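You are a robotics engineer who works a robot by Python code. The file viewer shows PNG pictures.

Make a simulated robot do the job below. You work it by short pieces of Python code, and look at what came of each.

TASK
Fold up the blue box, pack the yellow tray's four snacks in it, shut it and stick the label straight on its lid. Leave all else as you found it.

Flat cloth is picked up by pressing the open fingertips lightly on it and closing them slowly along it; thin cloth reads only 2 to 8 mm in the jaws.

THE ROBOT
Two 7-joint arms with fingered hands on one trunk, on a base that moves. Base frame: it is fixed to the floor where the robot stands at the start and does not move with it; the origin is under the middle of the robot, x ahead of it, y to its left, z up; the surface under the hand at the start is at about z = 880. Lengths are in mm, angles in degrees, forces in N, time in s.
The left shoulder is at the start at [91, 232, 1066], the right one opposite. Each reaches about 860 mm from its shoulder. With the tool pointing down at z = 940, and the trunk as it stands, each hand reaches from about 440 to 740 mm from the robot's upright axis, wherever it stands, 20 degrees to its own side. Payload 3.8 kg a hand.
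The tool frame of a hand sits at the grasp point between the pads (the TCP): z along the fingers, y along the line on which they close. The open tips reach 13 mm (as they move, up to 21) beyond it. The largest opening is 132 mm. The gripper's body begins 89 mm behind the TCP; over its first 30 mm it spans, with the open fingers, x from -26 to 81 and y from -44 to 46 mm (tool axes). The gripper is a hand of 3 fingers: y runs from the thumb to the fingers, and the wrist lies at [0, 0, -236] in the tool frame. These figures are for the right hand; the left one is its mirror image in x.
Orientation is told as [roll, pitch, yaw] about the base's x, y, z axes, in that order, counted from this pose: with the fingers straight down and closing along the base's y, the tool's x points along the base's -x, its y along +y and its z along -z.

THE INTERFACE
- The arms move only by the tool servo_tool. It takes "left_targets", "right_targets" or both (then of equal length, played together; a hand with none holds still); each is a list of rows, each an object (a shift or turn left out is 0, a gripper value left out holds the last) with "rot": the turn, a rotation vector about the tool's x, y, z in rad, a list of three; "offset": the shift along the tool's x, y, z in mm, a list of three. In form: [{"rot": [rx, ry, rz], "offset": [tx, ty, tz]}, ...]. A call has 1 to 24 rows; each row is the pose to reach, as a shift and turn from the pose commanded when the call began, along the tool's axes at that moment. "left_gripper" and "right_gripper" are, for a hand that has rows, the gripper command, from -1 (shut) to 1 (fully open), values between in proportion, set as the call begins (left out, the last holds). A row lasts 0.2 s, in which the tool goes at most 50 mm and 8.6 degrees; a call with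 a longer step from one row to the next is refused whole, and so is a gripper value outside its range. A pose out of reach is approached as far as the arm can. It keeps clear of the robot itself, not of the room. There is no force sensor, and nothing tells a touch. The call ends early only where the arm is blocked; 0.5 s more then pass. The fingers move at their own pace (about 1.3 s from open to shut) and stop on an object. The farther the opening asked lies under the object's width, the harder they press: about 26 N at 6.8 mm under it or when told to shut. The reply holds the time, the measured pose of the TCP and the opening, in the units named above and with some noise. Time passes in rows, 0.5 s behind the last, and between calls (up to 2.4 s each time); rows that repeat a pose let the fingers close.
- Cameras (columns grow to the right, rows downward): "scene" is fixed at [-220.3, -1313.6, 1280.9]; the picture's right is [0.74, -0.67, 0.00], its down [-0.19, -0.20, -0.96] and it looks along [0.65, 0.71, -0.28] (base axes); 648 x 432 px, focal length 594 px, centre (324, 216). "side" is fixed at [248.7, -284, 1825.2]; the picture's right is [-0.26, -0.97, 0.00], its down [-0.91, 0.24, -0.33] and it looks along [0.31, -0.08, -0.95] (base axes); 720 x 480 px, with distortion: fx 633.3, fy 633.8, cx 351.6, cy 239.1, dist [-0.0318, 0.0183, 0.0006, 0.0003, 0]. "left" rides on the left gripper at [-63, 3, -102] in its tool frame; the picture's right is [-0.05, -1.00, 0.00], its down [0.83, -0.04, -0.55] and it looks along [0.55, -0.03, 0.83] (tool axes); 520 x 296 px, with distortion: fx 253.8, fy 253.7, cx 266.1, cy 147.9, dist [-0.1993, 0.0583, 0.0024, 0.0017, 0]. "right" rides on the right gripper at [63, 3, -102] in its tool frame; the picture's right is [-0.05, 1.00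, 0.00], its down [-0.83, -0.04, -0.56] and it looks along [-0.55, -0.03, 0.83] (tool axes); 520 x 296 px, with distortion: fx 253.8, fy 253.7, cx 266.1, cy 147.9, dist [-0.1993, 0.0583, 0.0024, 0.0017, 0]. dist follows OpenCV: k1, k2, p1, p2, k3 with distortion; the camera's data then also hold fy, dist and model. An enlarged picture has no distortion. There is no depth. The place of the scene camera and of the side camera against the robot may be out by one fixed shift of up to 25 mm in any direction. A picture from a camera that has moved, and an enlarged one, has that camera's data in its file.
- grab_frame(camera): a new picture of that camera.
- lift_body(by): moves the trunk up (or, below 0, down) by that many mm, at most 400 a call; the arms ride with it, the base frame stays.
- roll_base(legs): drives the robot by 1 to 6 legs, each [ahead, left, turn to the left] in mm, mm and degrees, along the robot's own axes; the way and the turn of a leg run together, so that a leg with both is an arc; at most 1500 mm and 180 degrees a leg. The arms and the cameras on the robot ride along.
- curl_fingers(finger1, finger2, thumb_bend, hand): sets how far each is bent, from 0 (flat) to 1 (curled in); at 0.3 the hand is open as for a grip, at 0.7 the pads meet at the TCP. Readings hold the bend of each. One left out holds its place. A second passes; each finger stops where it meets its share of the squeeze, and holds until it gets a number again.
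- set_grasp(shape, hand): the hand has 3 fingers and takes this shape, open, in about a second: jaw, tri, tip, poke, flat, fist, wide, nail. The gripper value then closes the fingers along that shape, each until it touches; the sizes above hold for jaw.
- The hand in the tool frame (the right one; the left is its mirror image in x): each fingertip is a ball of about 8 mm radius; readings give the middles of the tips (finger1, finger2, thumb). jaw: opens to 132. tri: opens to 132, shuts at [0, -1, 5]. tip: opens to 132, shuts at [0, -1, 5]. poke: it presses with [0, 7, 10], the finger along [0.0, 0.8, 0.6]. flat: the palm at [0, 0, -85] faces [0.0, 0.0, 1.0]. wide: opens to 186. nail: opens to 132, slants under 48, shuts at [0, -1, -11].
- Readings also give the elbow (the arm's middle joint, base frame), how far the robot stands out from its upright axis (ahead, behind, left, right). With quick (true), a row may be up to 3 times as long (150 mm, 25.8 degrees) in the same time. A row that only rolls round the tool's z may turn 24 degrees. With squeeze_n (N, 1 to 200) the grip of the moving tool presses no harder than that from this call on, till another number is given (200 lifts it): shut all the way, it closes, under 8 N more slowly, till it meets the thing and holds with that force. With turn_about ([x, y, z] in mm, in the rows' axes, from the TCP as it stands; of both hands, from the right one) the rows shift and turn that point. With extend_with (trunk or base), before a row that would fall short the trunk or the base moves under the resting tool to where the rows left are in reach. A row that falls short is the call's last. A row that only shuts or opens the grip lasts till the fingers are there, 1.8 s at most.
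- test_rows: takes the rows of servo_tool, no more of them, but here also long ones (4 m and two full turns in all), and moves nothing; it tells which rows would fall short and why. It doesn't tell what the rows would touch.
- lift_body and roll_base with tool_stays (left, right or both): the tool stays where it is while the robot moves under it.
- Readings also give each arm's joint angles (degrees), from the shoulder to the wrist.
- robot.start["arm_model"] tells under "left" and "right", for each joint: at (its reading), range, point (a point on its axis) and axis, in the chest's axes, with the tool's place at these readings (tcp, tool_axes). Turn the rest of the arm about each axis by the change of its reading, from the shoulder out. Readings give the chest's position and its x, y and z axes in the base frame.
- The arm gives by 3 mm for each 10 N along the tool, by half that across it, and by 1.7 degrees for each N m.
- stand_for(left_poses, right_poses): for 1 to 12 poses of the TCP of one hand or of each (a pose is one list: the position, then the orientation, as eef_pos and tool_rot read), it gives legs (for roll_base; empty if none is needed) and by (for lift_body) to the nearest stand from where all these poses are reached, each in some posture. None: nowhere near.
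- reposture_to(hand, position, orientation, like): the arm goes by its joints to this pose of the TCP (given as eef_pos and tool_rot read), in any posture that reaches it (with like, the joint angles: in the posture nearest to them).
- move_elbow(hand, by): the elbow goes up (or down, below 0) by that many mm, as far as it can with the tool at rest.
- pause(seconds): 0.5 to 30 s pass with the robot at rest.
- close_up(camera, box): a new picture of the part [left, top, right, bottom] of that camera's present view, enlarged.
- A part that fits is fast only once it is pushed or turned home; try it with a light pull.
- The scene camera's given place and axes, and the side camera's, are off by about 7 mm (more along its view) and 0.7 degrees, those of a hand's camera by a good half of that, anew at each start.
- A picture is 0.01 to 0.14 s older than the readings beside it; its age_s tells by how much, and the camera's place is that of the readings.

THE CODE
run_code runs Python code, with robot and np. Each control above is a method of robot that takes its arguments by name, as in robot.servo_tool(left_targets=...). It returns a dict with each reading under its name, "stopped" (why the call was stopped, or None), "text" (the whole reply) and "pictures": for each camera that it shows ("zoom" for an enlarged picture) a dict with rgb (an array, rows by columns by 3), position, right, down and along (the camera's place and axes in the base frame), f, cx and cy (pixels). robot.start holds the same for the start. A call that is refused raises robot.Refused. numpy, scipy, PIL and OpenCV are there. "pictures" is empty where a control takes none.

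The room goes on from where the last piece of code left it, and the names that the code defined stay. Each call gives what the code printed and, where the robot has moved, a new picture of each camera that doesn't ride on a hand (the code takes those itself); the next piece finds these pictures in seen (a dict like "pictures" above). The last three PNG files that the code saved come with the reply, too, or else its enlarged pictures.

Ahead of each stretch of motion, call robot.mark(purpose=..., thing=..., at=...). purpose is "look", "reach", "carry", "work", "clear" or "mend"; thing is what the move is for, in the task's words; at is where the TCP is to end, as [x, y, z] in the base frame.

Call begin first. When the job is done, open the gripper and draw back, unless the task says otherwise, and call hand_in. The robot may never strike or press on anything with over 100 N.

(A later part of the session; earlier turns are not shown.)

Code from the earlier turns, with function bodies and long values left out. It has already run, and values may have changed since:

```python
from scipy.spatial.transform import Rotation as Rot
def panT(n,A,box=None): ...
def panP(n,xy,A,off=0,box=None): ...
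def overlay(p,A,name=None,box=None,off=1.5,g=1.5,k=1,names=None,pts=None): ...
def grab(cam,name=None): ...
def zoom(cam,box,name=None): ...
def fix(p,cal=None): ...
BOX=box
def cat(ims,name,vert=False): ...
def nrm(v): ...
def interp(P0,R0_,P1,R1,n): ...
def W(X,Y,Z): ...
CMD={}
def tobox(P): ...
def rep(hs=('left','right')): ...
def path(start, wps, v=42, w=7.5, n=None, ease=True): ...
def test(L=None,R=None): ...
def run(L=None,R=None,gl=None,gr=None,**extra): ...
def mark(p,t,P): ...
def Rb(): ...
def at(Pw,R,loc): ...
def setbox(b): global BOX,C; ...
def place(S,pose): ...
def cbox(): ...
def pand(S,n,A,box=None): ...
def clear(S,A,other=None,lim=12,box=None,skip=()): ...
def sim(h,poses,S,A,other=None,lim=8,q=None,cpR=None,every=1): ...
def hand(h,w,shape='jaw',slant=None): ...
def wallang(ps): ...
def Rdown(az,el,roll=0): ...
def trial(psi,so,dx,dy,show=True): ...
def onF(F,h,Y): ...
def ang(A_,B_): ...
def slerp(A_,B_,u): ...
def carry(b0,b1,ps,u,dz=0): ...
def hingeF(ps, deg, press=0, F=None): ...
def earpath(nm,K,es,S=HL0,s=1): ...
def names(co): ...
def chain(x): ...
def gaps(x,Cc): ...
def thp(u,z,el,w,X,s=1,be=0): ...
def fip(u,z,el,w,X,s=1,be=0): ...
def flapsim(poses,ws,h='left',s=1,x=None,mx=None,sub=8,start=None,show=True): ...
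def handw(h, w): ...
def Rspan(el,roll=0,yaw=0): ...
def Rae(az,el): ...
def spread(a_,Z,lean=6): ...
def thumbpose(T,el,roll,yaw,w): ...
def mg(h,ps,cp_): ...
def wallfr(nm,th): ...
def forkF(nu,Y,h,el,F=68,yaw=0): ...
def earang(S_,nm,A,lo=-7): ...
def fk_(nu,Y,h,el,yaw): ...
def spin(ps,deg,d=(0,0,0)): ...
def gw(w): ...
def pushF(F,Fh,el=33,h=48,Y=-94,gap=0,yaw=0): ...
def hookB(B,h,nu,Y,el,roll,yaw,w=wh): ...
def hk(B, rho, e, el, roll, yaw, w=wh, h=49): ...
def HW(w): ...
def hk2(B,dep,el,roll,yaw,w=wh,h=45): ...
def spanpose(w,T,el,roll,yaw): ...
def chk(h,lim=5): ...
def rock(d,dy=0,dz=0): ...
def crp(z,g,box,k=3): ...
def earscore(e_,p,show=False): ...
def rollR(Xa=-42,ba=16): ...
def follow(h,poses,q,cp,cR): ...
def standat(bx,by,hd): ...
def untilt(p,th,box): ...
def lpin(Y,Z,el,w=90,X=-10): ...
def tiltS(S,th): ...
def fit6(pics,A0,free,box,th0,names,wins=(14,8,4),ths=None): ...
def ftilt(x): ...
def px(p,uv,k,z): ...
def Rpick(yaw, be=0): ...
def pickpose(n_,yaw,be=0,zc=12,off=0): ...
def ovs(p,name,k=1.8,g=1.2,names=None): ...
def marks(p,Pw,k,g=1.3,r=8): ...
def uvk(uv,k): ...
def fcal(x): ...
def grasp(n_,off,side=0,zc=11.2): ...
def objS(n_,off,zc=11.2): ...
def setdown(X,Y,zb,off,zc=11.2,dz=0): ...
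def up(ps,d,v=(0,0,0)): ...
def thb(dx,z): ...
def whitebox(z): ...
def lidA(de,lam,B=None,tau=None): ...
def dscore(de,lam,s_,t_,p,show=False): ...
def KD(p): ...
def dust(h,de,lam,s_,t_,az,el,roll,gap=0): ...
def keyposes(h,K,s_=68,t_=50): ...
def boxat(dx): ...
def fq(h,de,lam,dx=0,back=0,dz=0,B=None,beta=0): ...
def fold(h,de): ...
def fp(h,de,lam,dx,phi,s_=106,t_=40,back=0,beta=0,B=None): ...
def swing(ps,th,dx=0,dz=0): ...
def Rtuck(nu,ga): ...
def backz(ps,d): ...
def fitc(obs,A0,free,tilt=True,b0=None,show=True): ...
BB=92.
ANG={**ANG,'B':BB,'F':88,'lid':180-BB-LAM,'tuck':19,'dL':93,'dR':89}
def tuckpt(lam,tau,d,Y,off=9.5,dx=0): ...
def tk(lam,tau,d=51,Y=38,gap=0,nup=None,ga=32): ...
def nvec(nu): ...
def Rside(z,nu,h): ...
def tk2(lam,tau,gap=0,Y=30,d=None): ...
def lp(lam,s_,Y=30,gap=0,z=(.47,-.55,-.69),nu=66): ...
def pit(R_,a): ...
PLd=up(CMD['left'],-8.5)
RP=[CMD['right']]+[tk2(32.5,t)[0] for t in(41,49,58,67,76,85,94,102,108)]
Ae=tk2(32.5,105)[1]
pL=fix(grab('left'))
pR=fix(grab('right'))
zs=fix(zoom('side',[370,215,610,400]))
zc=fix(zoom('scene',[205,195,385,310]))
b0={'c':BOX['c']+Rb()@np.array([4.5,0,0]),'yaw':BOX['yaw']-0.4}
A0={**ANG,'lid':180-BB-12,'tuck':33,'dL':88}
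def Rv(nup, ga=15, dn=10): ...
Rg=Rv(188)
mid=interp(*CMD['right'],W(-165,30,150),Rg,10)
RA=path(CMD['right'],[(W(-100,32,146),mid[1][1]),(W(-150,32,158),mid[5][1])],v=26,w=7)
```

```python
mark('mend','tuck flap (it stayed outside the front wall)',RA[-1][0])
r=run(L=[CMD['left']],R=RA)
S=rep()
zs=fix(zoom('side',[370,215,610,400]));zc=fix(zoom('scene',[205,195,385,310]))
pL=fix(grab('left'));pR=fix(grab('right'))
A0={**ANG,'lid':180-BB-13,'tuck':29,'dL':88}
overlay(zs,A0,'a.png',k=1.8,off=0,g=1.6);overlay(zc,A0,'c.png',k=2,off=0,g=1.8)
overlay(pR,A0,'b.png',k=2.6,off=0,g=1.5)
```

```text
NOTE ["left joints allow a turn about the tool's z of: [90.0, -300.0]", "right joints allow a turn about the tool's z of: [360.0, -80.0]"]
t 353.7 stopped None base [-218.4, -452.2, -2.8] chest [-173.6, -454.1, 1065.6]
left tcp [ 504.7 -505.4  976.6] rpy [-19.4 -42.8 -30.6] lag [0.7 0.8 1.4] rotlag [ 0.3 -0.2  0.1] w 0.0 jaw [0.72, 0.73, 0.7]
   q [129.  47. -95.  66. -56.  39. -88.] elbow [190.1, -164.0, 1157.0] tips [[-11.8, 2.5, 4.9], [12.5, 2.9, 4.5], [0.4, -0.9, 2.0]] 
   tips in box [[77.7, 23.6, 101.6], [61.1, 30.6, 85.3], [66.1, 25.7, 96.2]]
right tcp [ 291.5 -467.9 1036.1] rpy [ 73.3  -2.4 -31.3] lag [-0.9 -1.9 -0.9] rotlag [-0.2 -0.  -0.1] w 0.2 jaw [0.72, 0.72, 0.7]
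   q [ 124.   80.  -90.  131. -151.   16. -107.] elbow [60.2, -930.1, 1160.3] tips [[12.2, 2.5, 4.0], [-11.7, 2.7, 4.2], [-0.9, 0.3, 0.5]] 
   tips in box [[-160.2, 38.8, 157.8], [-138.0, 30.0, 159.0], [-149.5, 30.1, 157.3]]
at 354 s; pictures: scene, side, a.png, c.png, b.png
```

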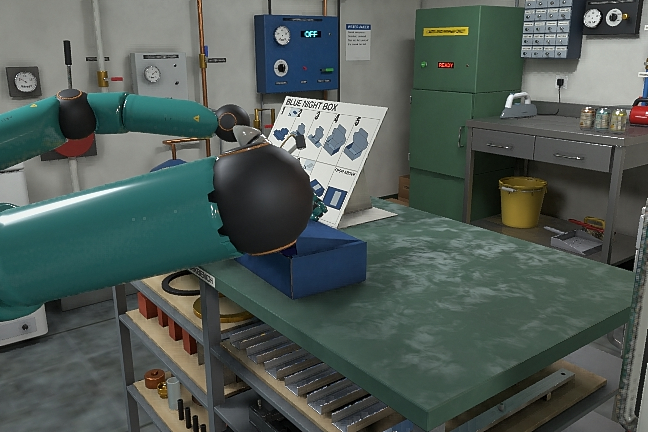

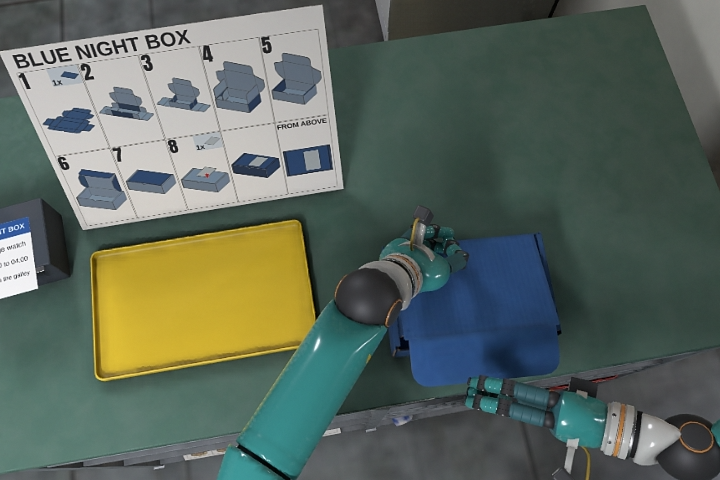

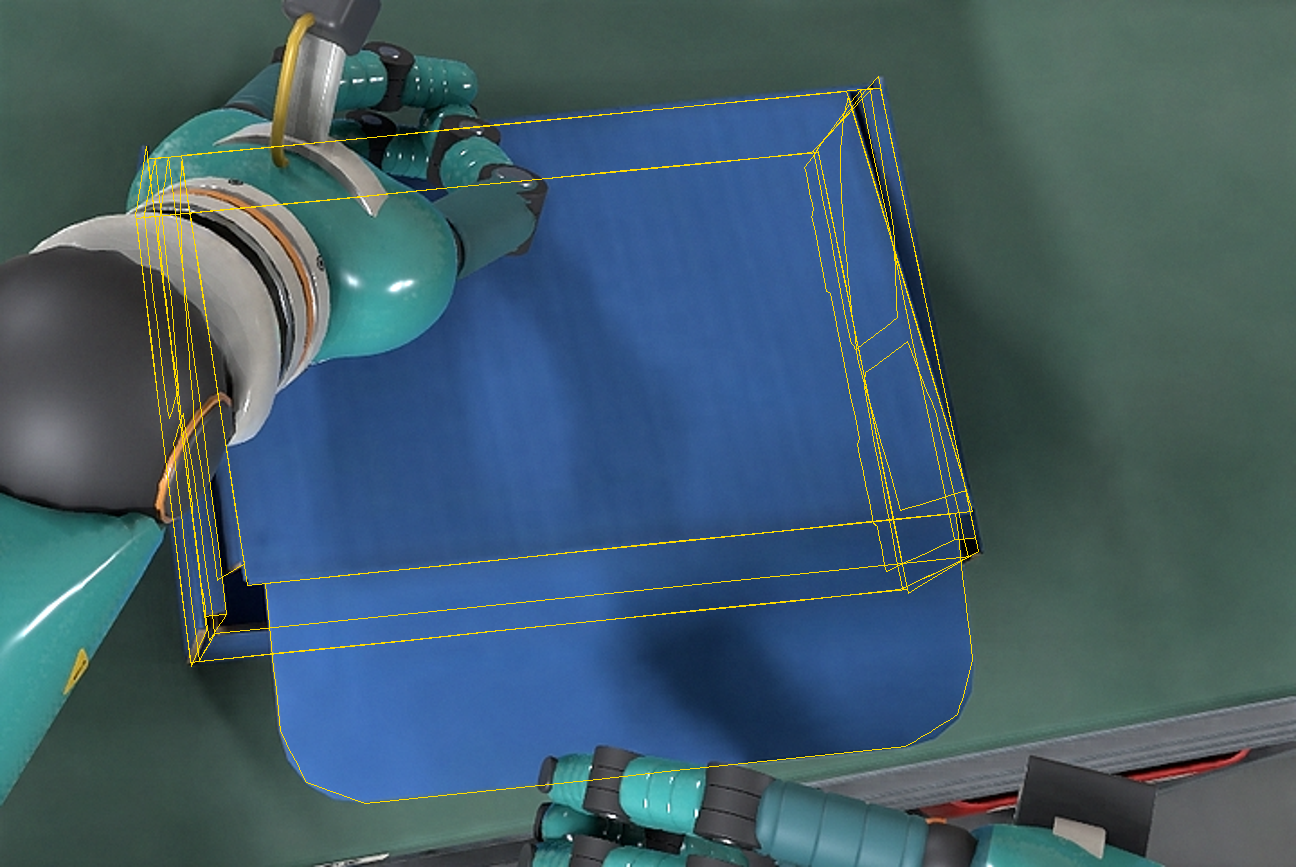

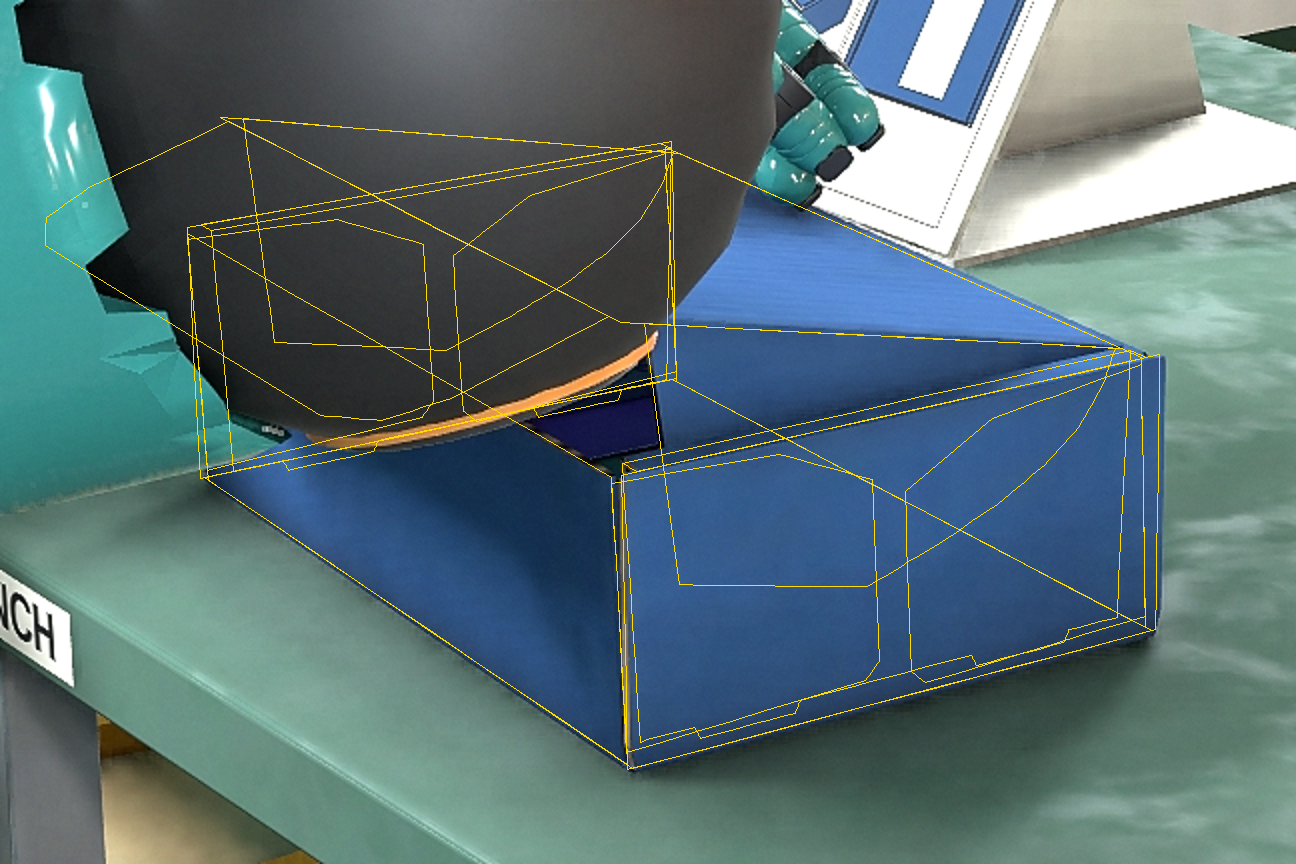

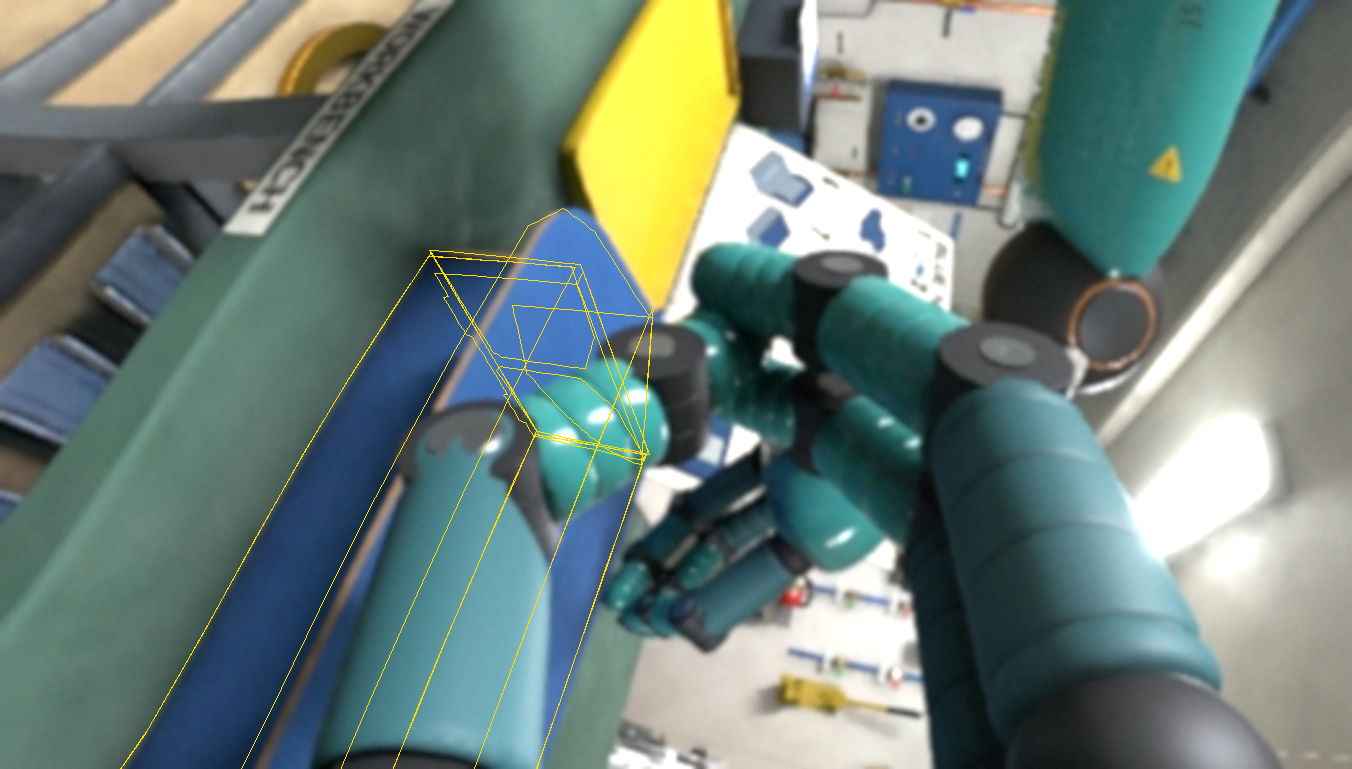

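```python
def dense(S,tags=(4,2)):
    T=S[(S[:,4]==tags[0])|((S[:,4]==tags[1])&(S[:,3]>3))];o=[]
    for a,b in zip(T[:-1],T[1:]):
        for u in np.linspace(0,1,4,endpoint=False): o.append(a+(b-a)*u)
    o=np.array(o+[T[-1]]);o[:,3]=np.minimum(o[:,3],10.0);return o
HV=hand('right',-12);HV[HV[:,4]<5,2]+=0.3
TH_=dense(HV);F2=np.array([[-11.8,2.7,4.0,7.8,1]])
def vtrap(lam,tau,nup,Y=30,ga=15,dn=8,dmin=42,show=True):
    Rw=Rv(nup,ga,dn);d=66.
    while d>dmin:
        Pc,A_=tuckpt(lam,tau,d,Y,9.3);ps=at(Pc,Rw,F2[0,:3]);dd=pand(place(TH_,ps),'tuck',A_)
        if dd.min()<0: break
        d-=0.25
    i=np.argmin(dd);c=place(TH_,ps)[i,:3];R_,t_=panT('tuck',A_,cbox());q_=(c-t_)@R_;e_=t_+R_@np.array([min(q_[0],353.5),q_[1],0]);n_=nrm(Rb().T@(e_-c))
    if show: print((lam,tau,nup),'d %.0f'%d,tobox(ps[0]).round(),'tip',tobox(panP('tuck',[353.5,0],A_,0,cbox())).round()[::2],'thumb gap %.1f at'%dd.min(),TH_[i,1:3].round(),'push up %.0f'%np.degrees(np.arctan2(n_[2],n_[0])),'|',clear(place(HV,ps),A_,lim=8,skip=('tuck',)))
    return ps,A_
for k in((12.7,28,188),(12.7,28,196),(19,43,190),(25,58,190),(30,74,188),(33,88,184),(33,88,176),(33,98,174),(33,98,184),(32,108,168),(27,109,164),(22,108,160)): vtrap(*k)
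```

```text
(12.7, 28, 188) d 60 [-141.   29.   93.] tip [-131.   87.] thumb gap -0.1 at [-5.  1.] push up -7 | 
(12.7, 28, 196) d 61 [-142.   28.   91.] tip [-131.   87.] thumb gap -0.0 at [-4.  2.] push up -2 | 
(19, 43, 190) d 59 [-134.   28.   99.] tip [-124.   93.] thumb gap -0.0 at [-5.  1.] push up -8 | 
(25, 58, 190) d 57 [-124.   28.  105.] tip [-113.   98.] thumb gap -0.0 at [-7. -1.] push up -3 | 
(30, 74, 188) d 54 [-110.   29.  110.] tip [-100.  100.] thumb gap -0.1 at [-8. -3.] push up -15 | 
(33, 88, 184) d 46 [-95.  29. 115.] tip [-86.  98.] thumb gap -0.1 at [-17. -12.] push up -10 | 
(33, 88, 176) d 42 [-94.  29. 120.] tip [-86.  98.] thumb gap 2.1 at [-19. -15.] push up -23 | 
(33, 98, 174) d 42 [-88.  29. 115.] tip [-77.  92.] thumb gap 7.0 at [-17. -12.] push up -25 | 
(33, 98, 184) d 42 [-88.  29. 113.] tip [-77.  92.] thumb gap 2.7 at [-19. -15.] push up -15 | 
(32, 108, 168) d 42 [-83.  29. 110.] tip [-66.  86.] thumb gap 10.6 at [-3.  3.] push up -14 | 
(27, 109, 164) d 42 [-85.  29.  98.] tip [-66.  74.] thumb gap 11.5 at [-3.  3.] push up -8 | lid:fing 7.8
(22, 108, 160) d 42 [-87.  29.  87.] tip [-66.  62.] thumb gap 11.9 at [-3.  3.] push up -4 | F:f2 4.4, F:thumb 5.2, lid:fing 3.2
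at 354 s; pictures: none, as the robot has not moved
```

```python
K1=[(12.7,28,200,0),(17,38,200,0),(21,48,200,0),(25,58,198,0),(28.5,68,195,2),(31,77,191,5),(33,86,186,9)]
K2=[(33,94,180,14),(33,102,175,18),(32.5,110,172,22)]
K3=[(29,110,174,24),(26,110,175,25),(23,109,176,25)]
V1=[vtrap(l,t,n,dn=dn,dmin=40)[0] for l,t,n,dn in K1]
V2=[vtrap(l,t,n,dn=dn,dmin=40)[0] for l,t,n,dn in K2]
V3=[vtrap(l,t,n,dn=dn,dmin=39)[0] for l,t,n,dn in K3]
v0=(V1[0][0]+Rb()@np.array([-12,0,3]),V1[0][1])
mid=interp(*CMD['right'],*v0,10)
RB=path(CMD['right'],[(W(-163,30,125),mid[6][1]),v0],v=24,w=7.5)
sim('right',RB,HV,{**ANG,'lid':180-BB-12.7,'tuck':28},lim=14)
r_=test(None,RB+V1+V2+V3)
print([round(np.degrees(Rot.from_matrix(a[1].T@b[1]).magnitude()),1) for a,b in zip([CMD['right']]+RB+V1+V2+V3,RB+V1+V2+V3)])
```

```text
(12.7, 28, 200) d 62 [-142.   29.   90.] tip [-131.   87.] thumb gap -0.1 at [-4.  2.] push up 3 | 
(17, 38, 200) d 61 [-137.   29.   95.] tip [-126.   91.] thumb gap -0.1 at [-4.  2.] push up 2 | 
(21, 48, 200) d 60 [-131.   29.   98.] tip [-120.   95.] thumb gap -0.2 at [-5.  1.] push up 6 | 
(25, 58, 198) d 59 [-124.   29.  103.] tip [-113.   98.] thumb gap -0.1 at [-5.  1.] push up 0 | 
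(28.5, 68, 195) d 57 [-116.   29.  106.] tip [-105.  100.] thumb gap -0.2 at [-7. -1.] push up 2 | 
(31, 77, 191) d 54 [-108.   29.  109.] tip [-97. 100.] thumb gap -0.0 at [-8. -3.] push up -8 | 
(33, 86, 186) d 48 [-98.  29. 114.] tip [-88.  99.] thumb gap -0.1 at [-17. -12.] push up 1 | 
(33, 94, 180) d 40 [-89.  28. 118.] tip [-81.  94.] thumb gap 3.5 at [-19. -15.] push up -29 | 
(33, 102, 175) d 40 [-85.  29. 115.] tip [-72.  91.] thumb gap 8.6 at [-7. -1.] push up -21 | 
(32.5, 110, 172) d 40 [-80.  29. 112.] tip [-64.  87.] thumb gap 10.3 at [-3.  3.] push up -13 | 
(29, 110, 174) d 39 [-82.  28. 104.] tip [-65.  79.] thumb gap 10.5 at [-3.  3.] push up -9 | 
(26, 110, 175) d 39 [-84.  28.  96.] tip [-65.  71.] thumb gap 10.7 at [-3.  3.] push up -6 | F:thumb 6.7
(23, 109, 176) d 39 [-86.  28.  89.] tip [-66.  64.] thumb gap 10.8 at [-3.  3.] push up -4 | F:th 6.4, F:thumb 3.0, lid:fing 7.7
r 0 [-152.   32.  153.] [ 106   78  -71  131 -142   19 -124]  
r 1 [-156.   31.  143.] [  89   75  -57  131 -143   18 -135]  
r 2 [-160.   30.  133.] [  78   71  -49  130 -145   14 -143]  
r 3 [-162.   30.  121.] [  72   68  -46  128 -148    8 -150]  
r 4 [-156.   29.  102.] [  68   66  -47  124 -150    0 -156]  tuck:thumb 12.6
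r 5 [-154.   29.   93.] [  67   65  -48  121 -151   -4 -158]  tuck:f2 7.5, tuck:thumb 11.1
19 rows: every row is in reach
right fingertips at the last pose, as now bent (base frame): [[347.0, -472.0, 968.0], [369.0, -481.0, 969.0], [357.0, -478.0, 969.0]]
[np.float64(3.1), np.float64(6.2), np.float64(6.2), np.float64(6.0), np.float64(5.2), np.float64(2.6), np.float64(0.0), np.float64(0.0), np.float64(0.0), np.float64(2.0), np.float64(3.6), np.float64(5.1), np.float64(6.5), np.float64(7.9), np.float64(6.3), np.float64(4.9), np.float64(2.8), np.float64(1.4), np.float64(0.9)]
at 356 s; pictures: scene, side
```

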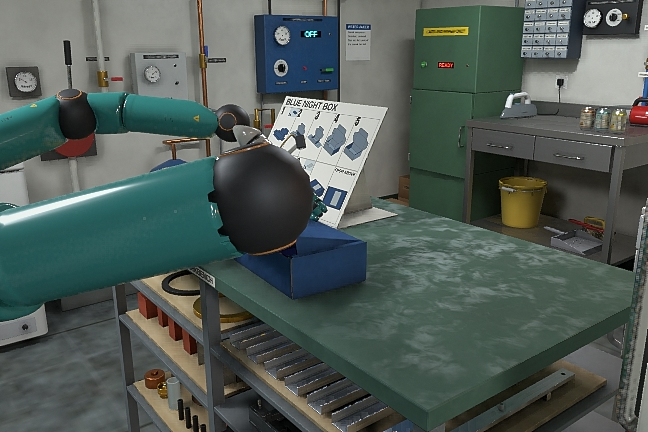

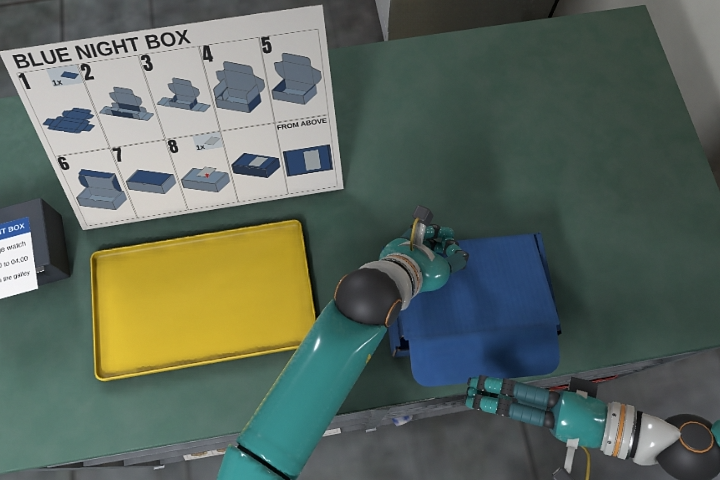

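```python
mark('mend','tuck flap (push its edge back)',v0[0])
r=run(L=[CMD['left']],R=RB)
S=rep()
pR=fix(grab('right'));z3=fix(zoom('right',[180,70,380,184]));zs=fix(zoom('side',[410,320,560,420]))
A0={**ANG,'lid':180-BB-12.7,'tuck':28,'dL':88}
overlay(pR,A0,'b.png',k=2.6,off=0,g=1.5,names=['tuck','lid','F']);overlay(z3,A0,'a.png',k=2.4,off=0,g=1.5,names=['tuck'])
overlay(zs,A0,'c.png',k=1.6,off=0,g=1.5,names=['tuck'])
```

```text
NOTE ["left joints allow a turn about the tool's z of: [90.0, -300.0]", "right joints allow a turn about the tool's z of: [360.0, -20.0]"]
t 358.2 stopped None base [-218.4, -452.2, -2.8] chest [-173.5, -454.3, 1061.1]
left tcp [ 504.8 -505.3  976.7] rpy [-19.4 -42.8 -30.6] lag [0.8 0.9 1.5] rotlag [ 0.3 -0.2  0.1] w 0.0 jaw [0.72, 0.73, 0.7]
   q [130.  47. -95.  66. -57.  40. -88.] elbow [189.2, -162.4, 1158.3] tips [[-11.8, 2.5, 4.9], [12.4, 1.4, 3.5], [0.4, -0.9, 2.0]] 
   tips in box [[77.8, 23.7, 101.7], [60.0, 30.0, 86.5], [66.2, 25.8, 96.3]]
right tcp [ 288.8 -466.9  970.4] rpy [ 95.4 -19.  -25.4] lag [ 0.6  1.2 -1.6] rotlag [ 0.1  0.3 -0.2] w 0.2 jaw [0.73, 0.73, 0.71]
   q [  67.   64.  -47.  122. -165.   -3. -144.] elbow [36.1, -937.9, 947.3] tips [[12.0, 1.0, 2.8], [-11.8, 1.3, 2.6], [0.1, 2.4, 1.2]] 
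   tips in box [[-163.9, 36.3, 88.7], [-142.4, 29.9, 96.7], [-154.0, 31.7, 93.7]]
at 359 s; pictures: scene, side, b.png, a.png, c.png
```

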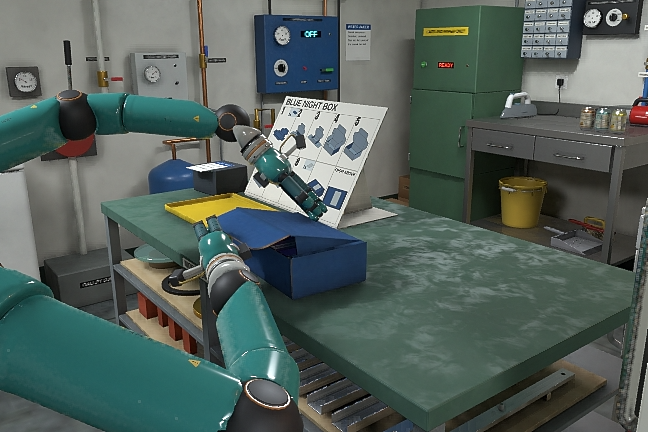

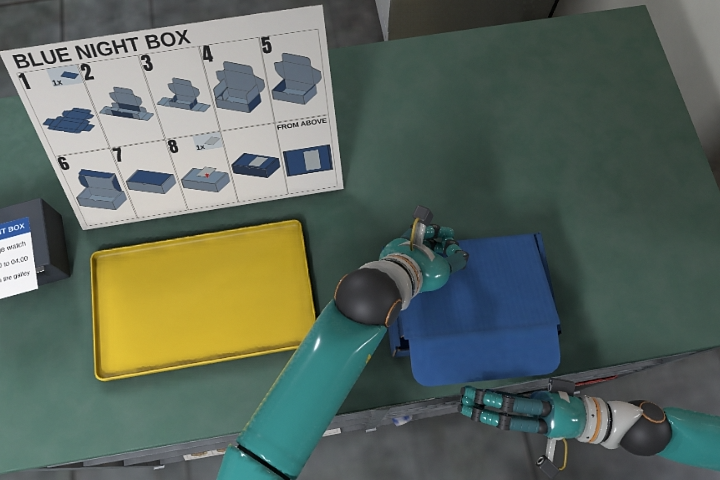

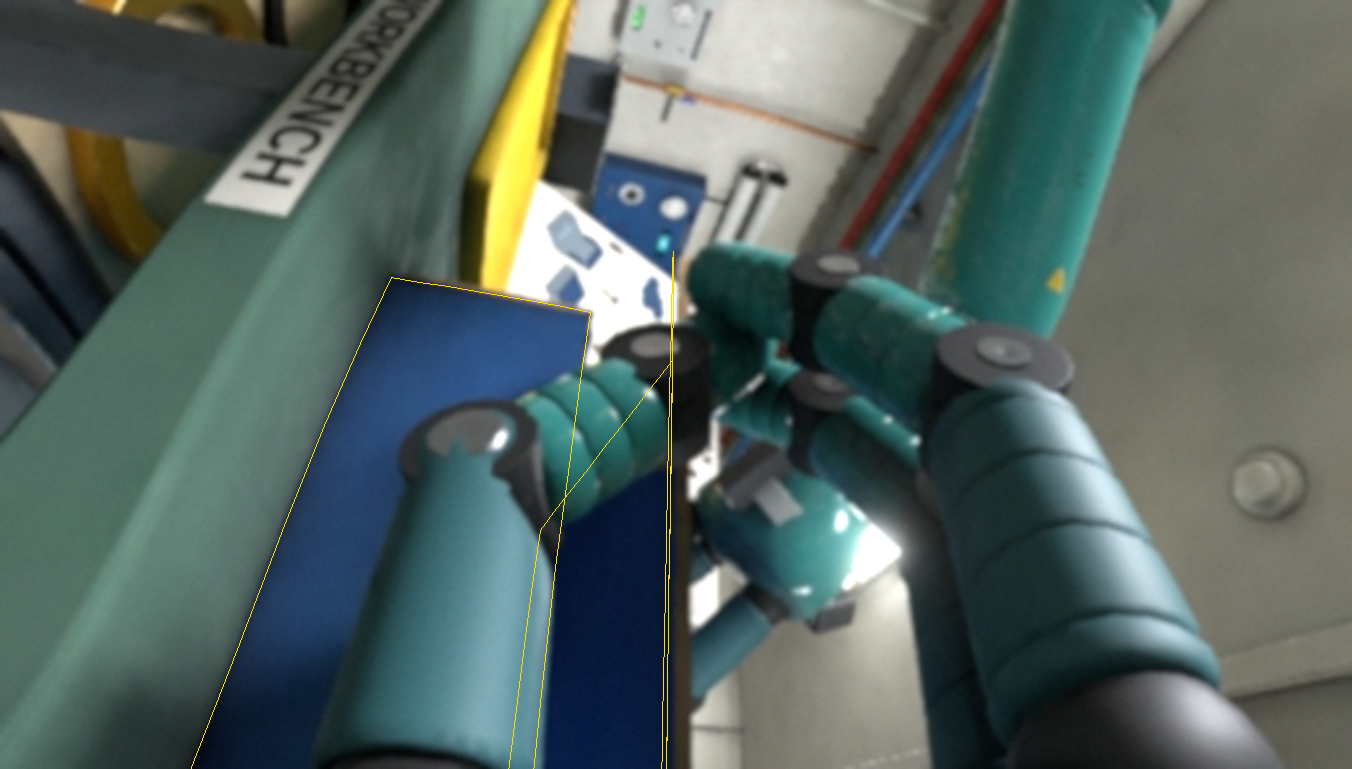

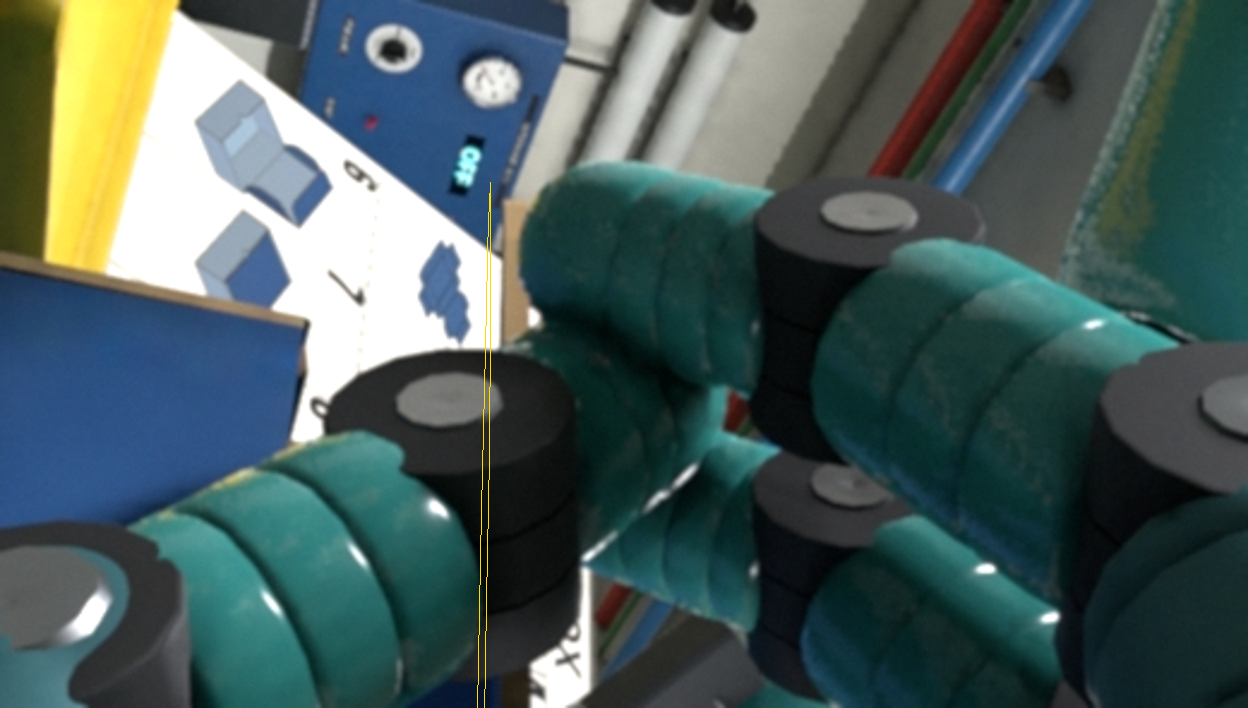

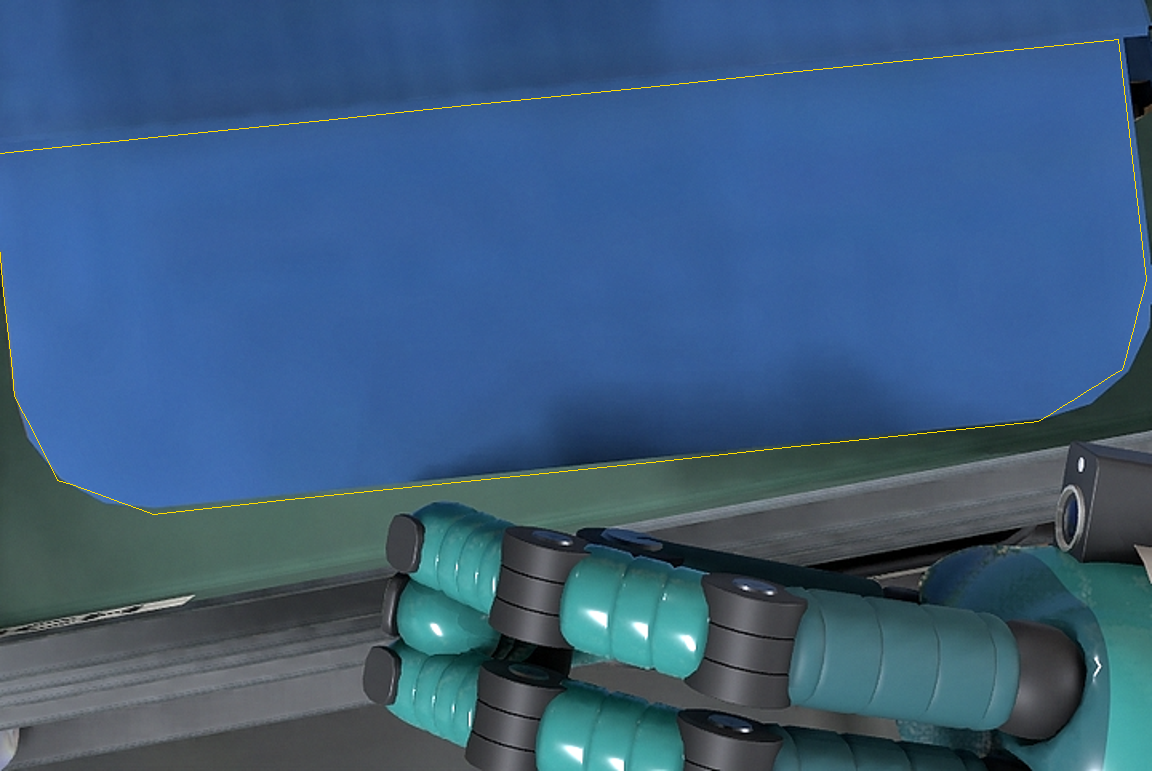

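```python
Lh=CMD['left']
V1b=[up(p_,dz) for p_,dz in zip(V1,(6,5.5,5,4.5,4,3.5,3))]
Lz=[up(Lh,z_) for z_ in(-3,-2.6,-2,-1.2,-0.5,0,0.5)]
r_=test(Lz,V1b+V2+V3)
if 'every row' in r_['text']:
    mark('work','tuck flap of the blue box lid',V1b[-1][0])
    r=run(L=Lz,R=V1b)
    S=rep()
    Ae={**ANG,'lid':180-BB-33,'tuck':83,'dL':88}
    zs=fix(zoom('side',[370,215,610,400]));zc=fix(zoom('scene',[205,185,385,305]))
    pL=fix(grab('left'));pR=fix(grab('right'))
    overlay(zs,Ae,'a.png',k=1.8,off=0,g=1.6);overlay(zc,Ae,'c.png',k=2,off=0,g=1.8)
    overlay(pR,Ae,'b.png',k=2.6,off=0,g=1.5,names=['tuck','lid','F'])
```

```text
13 rows: every row is in reach
left fingertips at the last pose, as now bent (base frame): [[514.0, -511.0, 980.0], [499.0, -503.0, 964.0], [504.0, -508.0, 974.0]]
right fingertips at the last pose, as now bent (base frame): [[347.0, -472.0, 968.0], [369.0, -481.0, 969.0], [357.0, -478.0, 969.0]]
NOTE ["left joints allow a turn about the tool's z of: [90.0, -300.0]", "right joints allow a turn about the tool's z of: [340.0, -50.0]"]
t 362.6 stopped None base [-218.4, -452.2, -2.8] chest [-174.2, -453.3, 1063.4]
left tcp [ 507.3 -507.2  981.3] rpy [-19.5 -43.4 -30.4] lag [ 3.3 -1.   5.6] rotlag [-0.1 -0.6  0.2] w 0.0 jaw [0.72, 0.73, 0.7]
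   q [129.  47. -95.  66. -57.  40. -88.] elbow [190.6, -162.6, 1159.5] tips [[-11.8, 2.5, 4.9], [12.4, 1.4, 3.5], [0.4, -0.9, 2.0]] 
   tips in box [[80.5, 22.3, 106.4], [62.8, 28.5, 91.0], [69.0, 24.3, 100.9]]
right tcp [ 342.  -476.1  998.4] rpy [ 82.5  -8.2 -23. ] lag [-1.5  1.7  2. ] rotlag [-0.  -0.2  0.2] w 0.2 jaw [0.73, 0.72, 0.7]
   q [ 103.   74.  -78.  114. -148.   -6. -131.] elbow [80.3, -932.0, 1084.5] tips [[12.0, 1.0, 2.8], [-11.0, 2.7, 4.2], [-0.2, 3.0, 1.1]] 
   tips in box [[-110.3, 35.7, 118.3], [-88.0, 31.9, 123.1], [-99.2, 31.5, 122.2]]
at 363 s; pictures: scene, side, a.png, c.png, b.png
```

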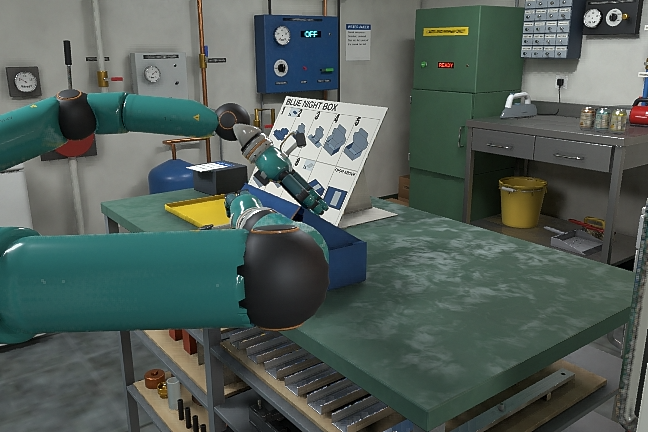

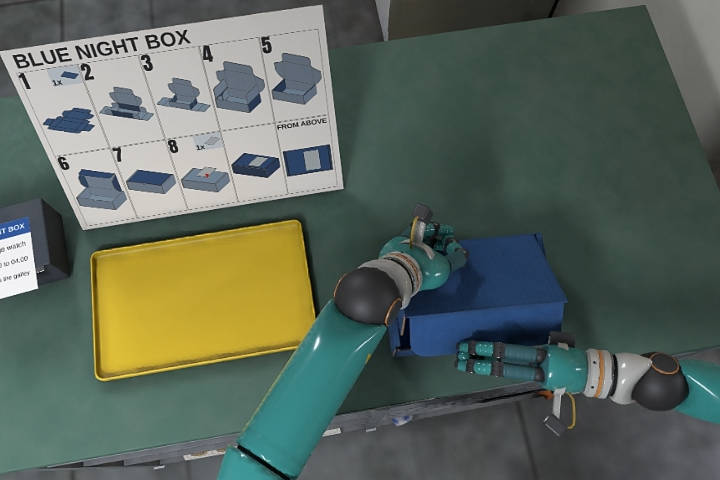

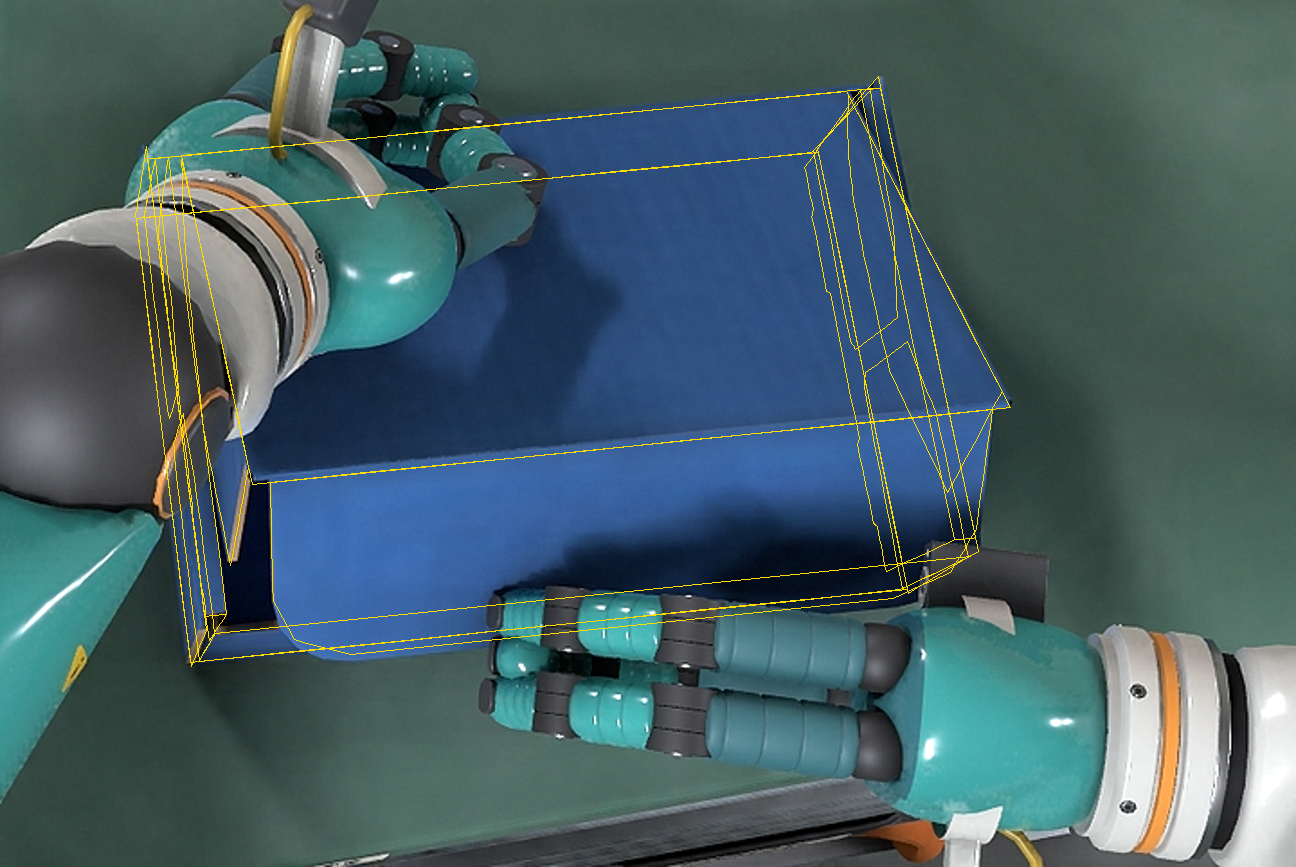

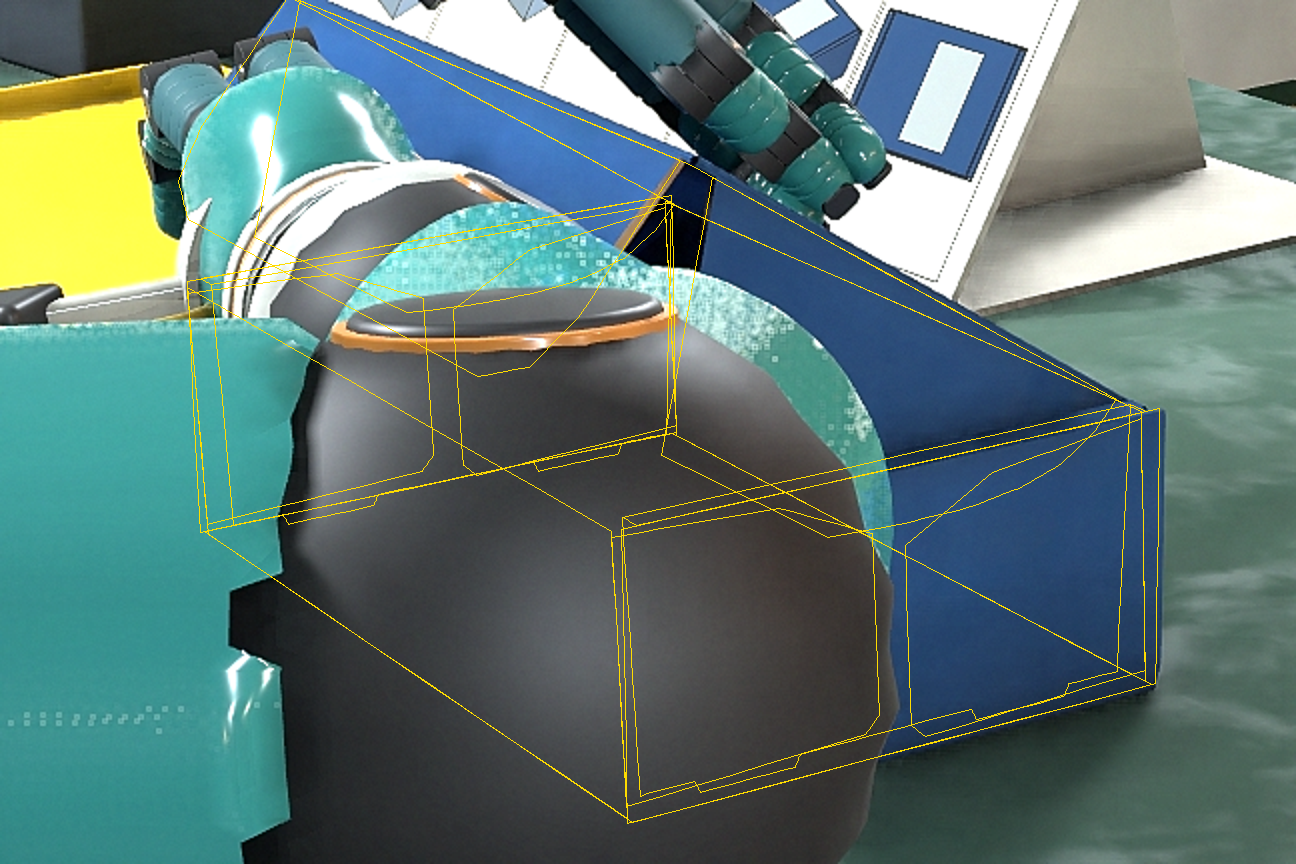

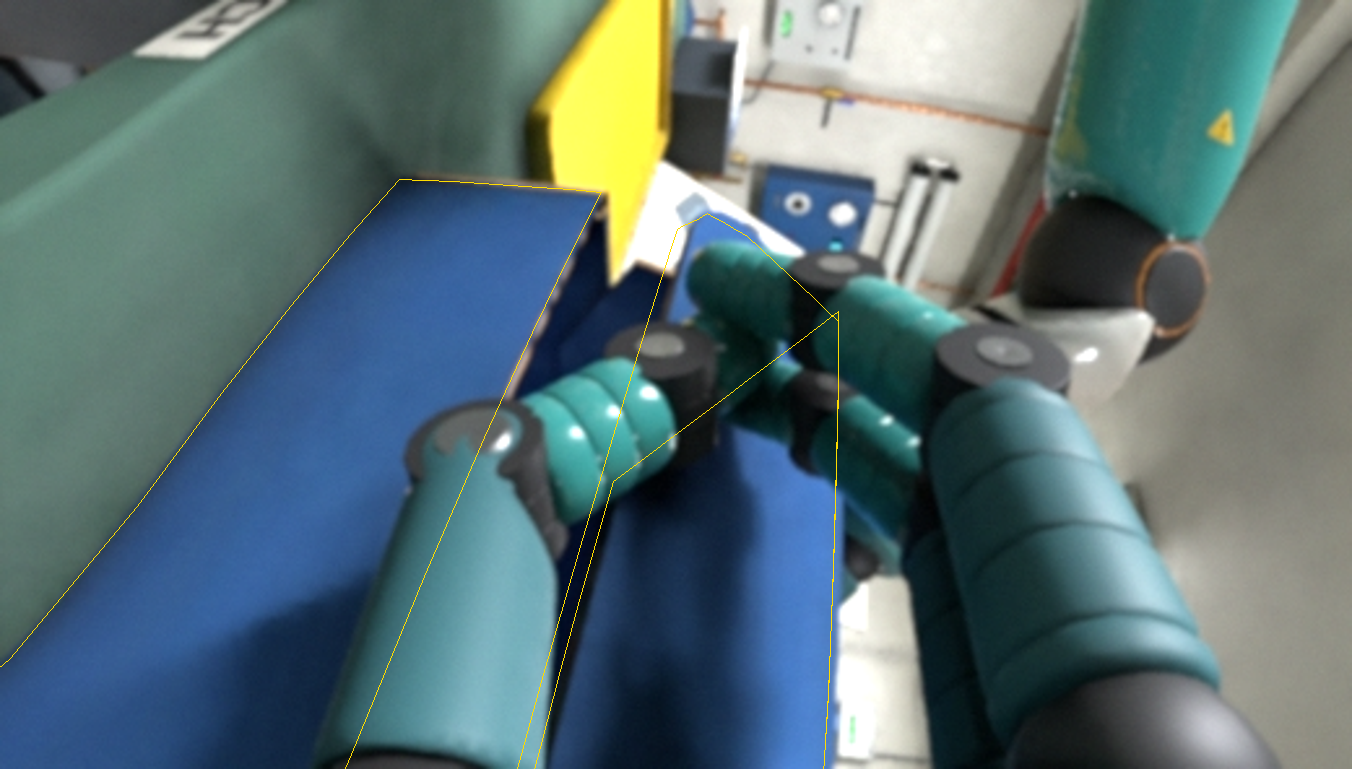

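```python
BLK=np.array([[-35,y_,z_,9,5] for y_ in(-10,10) for z_ in(-101,-112)],float)
HVb=np.vstack([HV,BLK])
K2=[(33.3,91,186,10,16),(33.3,98,184,13,17),(33,105,179,17,18),(32.6,112,174,21,18)]
K3=[(29.5,112,175,23,18),(26.5,112,176,25,18),(23.5,111,177,25,18)]
V2=[];V3=[]
for K_,V_ in((K2,V2),(K3,V3)):
    for l,t,n,dn,ga in K_:
        ps,A_=vtrap(l,t,n,dn=dn,ga=ga,dmin=41 if V_ is V2 else 39.5);V_.append(ps)
        print('      block',[round(float(pand(place(BLK,ps),n_,A_).min()),1) for n_ in('tuck','F','lid')])
print(tobox(CMD['right'][0]).round(1),[round(np.degrees(Rot.from_matrix(a[1].T@b[1]).magnitude()),1) for a,b in zip([CMD['right']]+V2+V3,V2+V3)])
r_=test(None,V2+V3)
```

```text
(33.3, 91, 186) d 44 [-93.  29. 115.] tip [-83.  97.] thumb gap -0.1 at [-17. -12.] push up -16 | 
      block [6.4, 44.8, 29.3]
(33.3, 98, 184) d 41 [-87.  29. 115.] tip [-76.  93.] thumb gap 3.4 at [-19. -15.] push up -24 | 
      block [10.3, 49.8, 24.5]
(33, 105, 179) d 41 [-83.  29. 112.] tip [-69.  90.] thumb gap 8.4 at [-7. -1.] push up -18 | 
      block [13.8, 54.5, 20.9]
(32.6, 112, 174) d 41 [-79.  29. 110.] tip [-62.  87.] thumb gap 10.2 at [-3.  3.] push up -11 | 
      block [12.9, 59.3, 16.0]
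(29.5, 112, 175) d 40 [-81.  29. 104.] tip [-62.  79.] thumb gap 10.4 at [-3.  3.] push up -7 | 
      block [11.3, 56.9, 13.4]
(26.5, 112, 176) d 40 [-82.  29.  96.] tip [-62.  72.] thumb gap 10.7 at [-3.  3.] push up -5 | F:thumb 6.0
      block [9.3, 53.1, 10.4]
(23.5, 111, 177) d 40 [-84.  29.  89.] tip [-63.  65.] thumb gap 10.8 at [-3.  3.] push up -3 | F:th 5.7, F:thumb 2.0
      block [7.9, 45.8, 9.0]
[-97.6  28.5 117.4] [np.float64(1.4), np.float64(3.8), np.float64(6.5), np.float64(6.2), np.float64(2.3), np.float64(2.3), np.float64(0.9)]
7 rows: every row is in reach
right fingertips at the last pose, as now bent (base frame): [[348.0, -471.0, 967.0], [371.0, -480.0, 970.0], [359.0, -478.0, 970.0]]
at 365 s; pictures: scene, side
```

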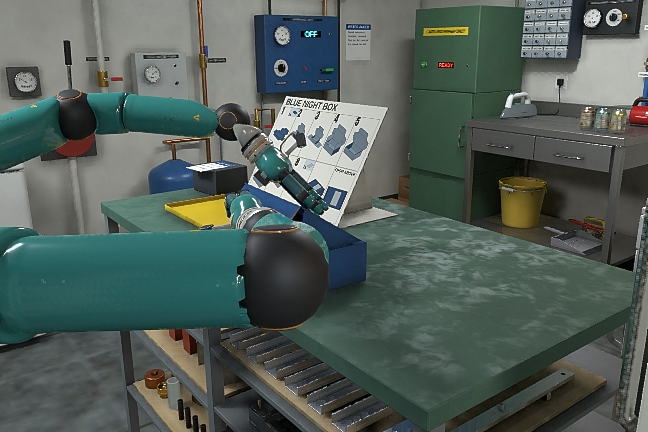

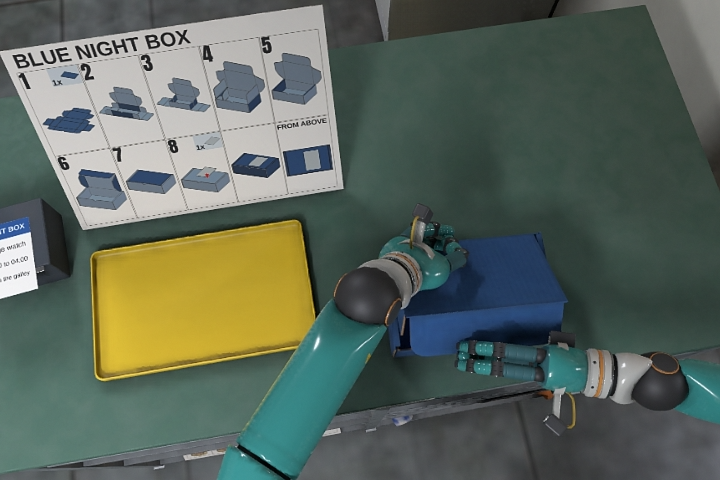

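```python
V2b=[up(p_,dz) for p_,dz in zip(V2,(1.5,1,1,1))]
mark('work','tuck flap of the blue box lid',V2b[-1][0])
r=run(L=[up(CMD['left'],0.7)],R=V2b)
S=rep()
Ae={**ANG,'lid':180-BB-33,'tuck':107,'dL':88}
zs=fix(zoom('side',[370,215,610,400]));zc=fix(zoom('scene',[205,185,385,305]))
pL=fix(grab('left'));pR=fix(grab('right'))
overlay(zs,Ae,'a.png',k=1.8,off=0,g=1.6);overlay(zc,Ae,'c.png',k=2,off=0,g=1.8)
overlay(pR,Ae,'b.png',k=2.6,off=0,g=1.7,names=['tuck','lid','F'])
```

```text
NOTE ["left joints allow a turn about the tool's z of: [90.0, -300.0]", "right joints allow a turn about the tool's z of: [320.0, -70.0]"]
t 366.6 stopped None base [-218.4, -452.2, -2.8] chest [-174.0, -453.3, 1063.3]
left tcp [ 506.1 -505.8  980.9] rpy [-19.5 -43.3 -30.5] lag [2.1 0.4 4.5] rotlag [-0.  -0.6  0.1] w 0.0 jaw [0.73, 0.73, 0.7]
   q [129.  47. -95.  66. -57.  40. -88.] elbow [190.2, -164.5, 1159.9] tips [[-11.8, 2.5, 4.9], [12.5, 2.5, 3.9], [0.6, 0.6, 2.2]] 
   tips in box [[79.1, 23.4, 106.0], [62.2, 30.4, 90.0], [68.4, 26.7, 99.8]]
right tcp [ 361.3 -479.   990.4] rpy [ 67.8  -1.1 -26.4] lag [-0.5  1.4  0.4] rotlag [ 0.4 -0.1  0.3] w 0.2 jaw [0.72, 0.72, 0.7]
   q [ 138.   71. -115.  111. -143.   -7. -114.] elbow [89.5, -886.7, 1196.1] tips [[11.7, 2.5, 3.6], [-11.0, 2.7, 4.2], [-0.2, 0.9, 1.0]] 
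   tips in box [[-89.8, 37.8, 112.1], [-67.9, 31.7, 112.5], [-79.3, 31.4, 111.9]]
at 367 s; pictures: scene, side, a.png, c.png, b.png
```

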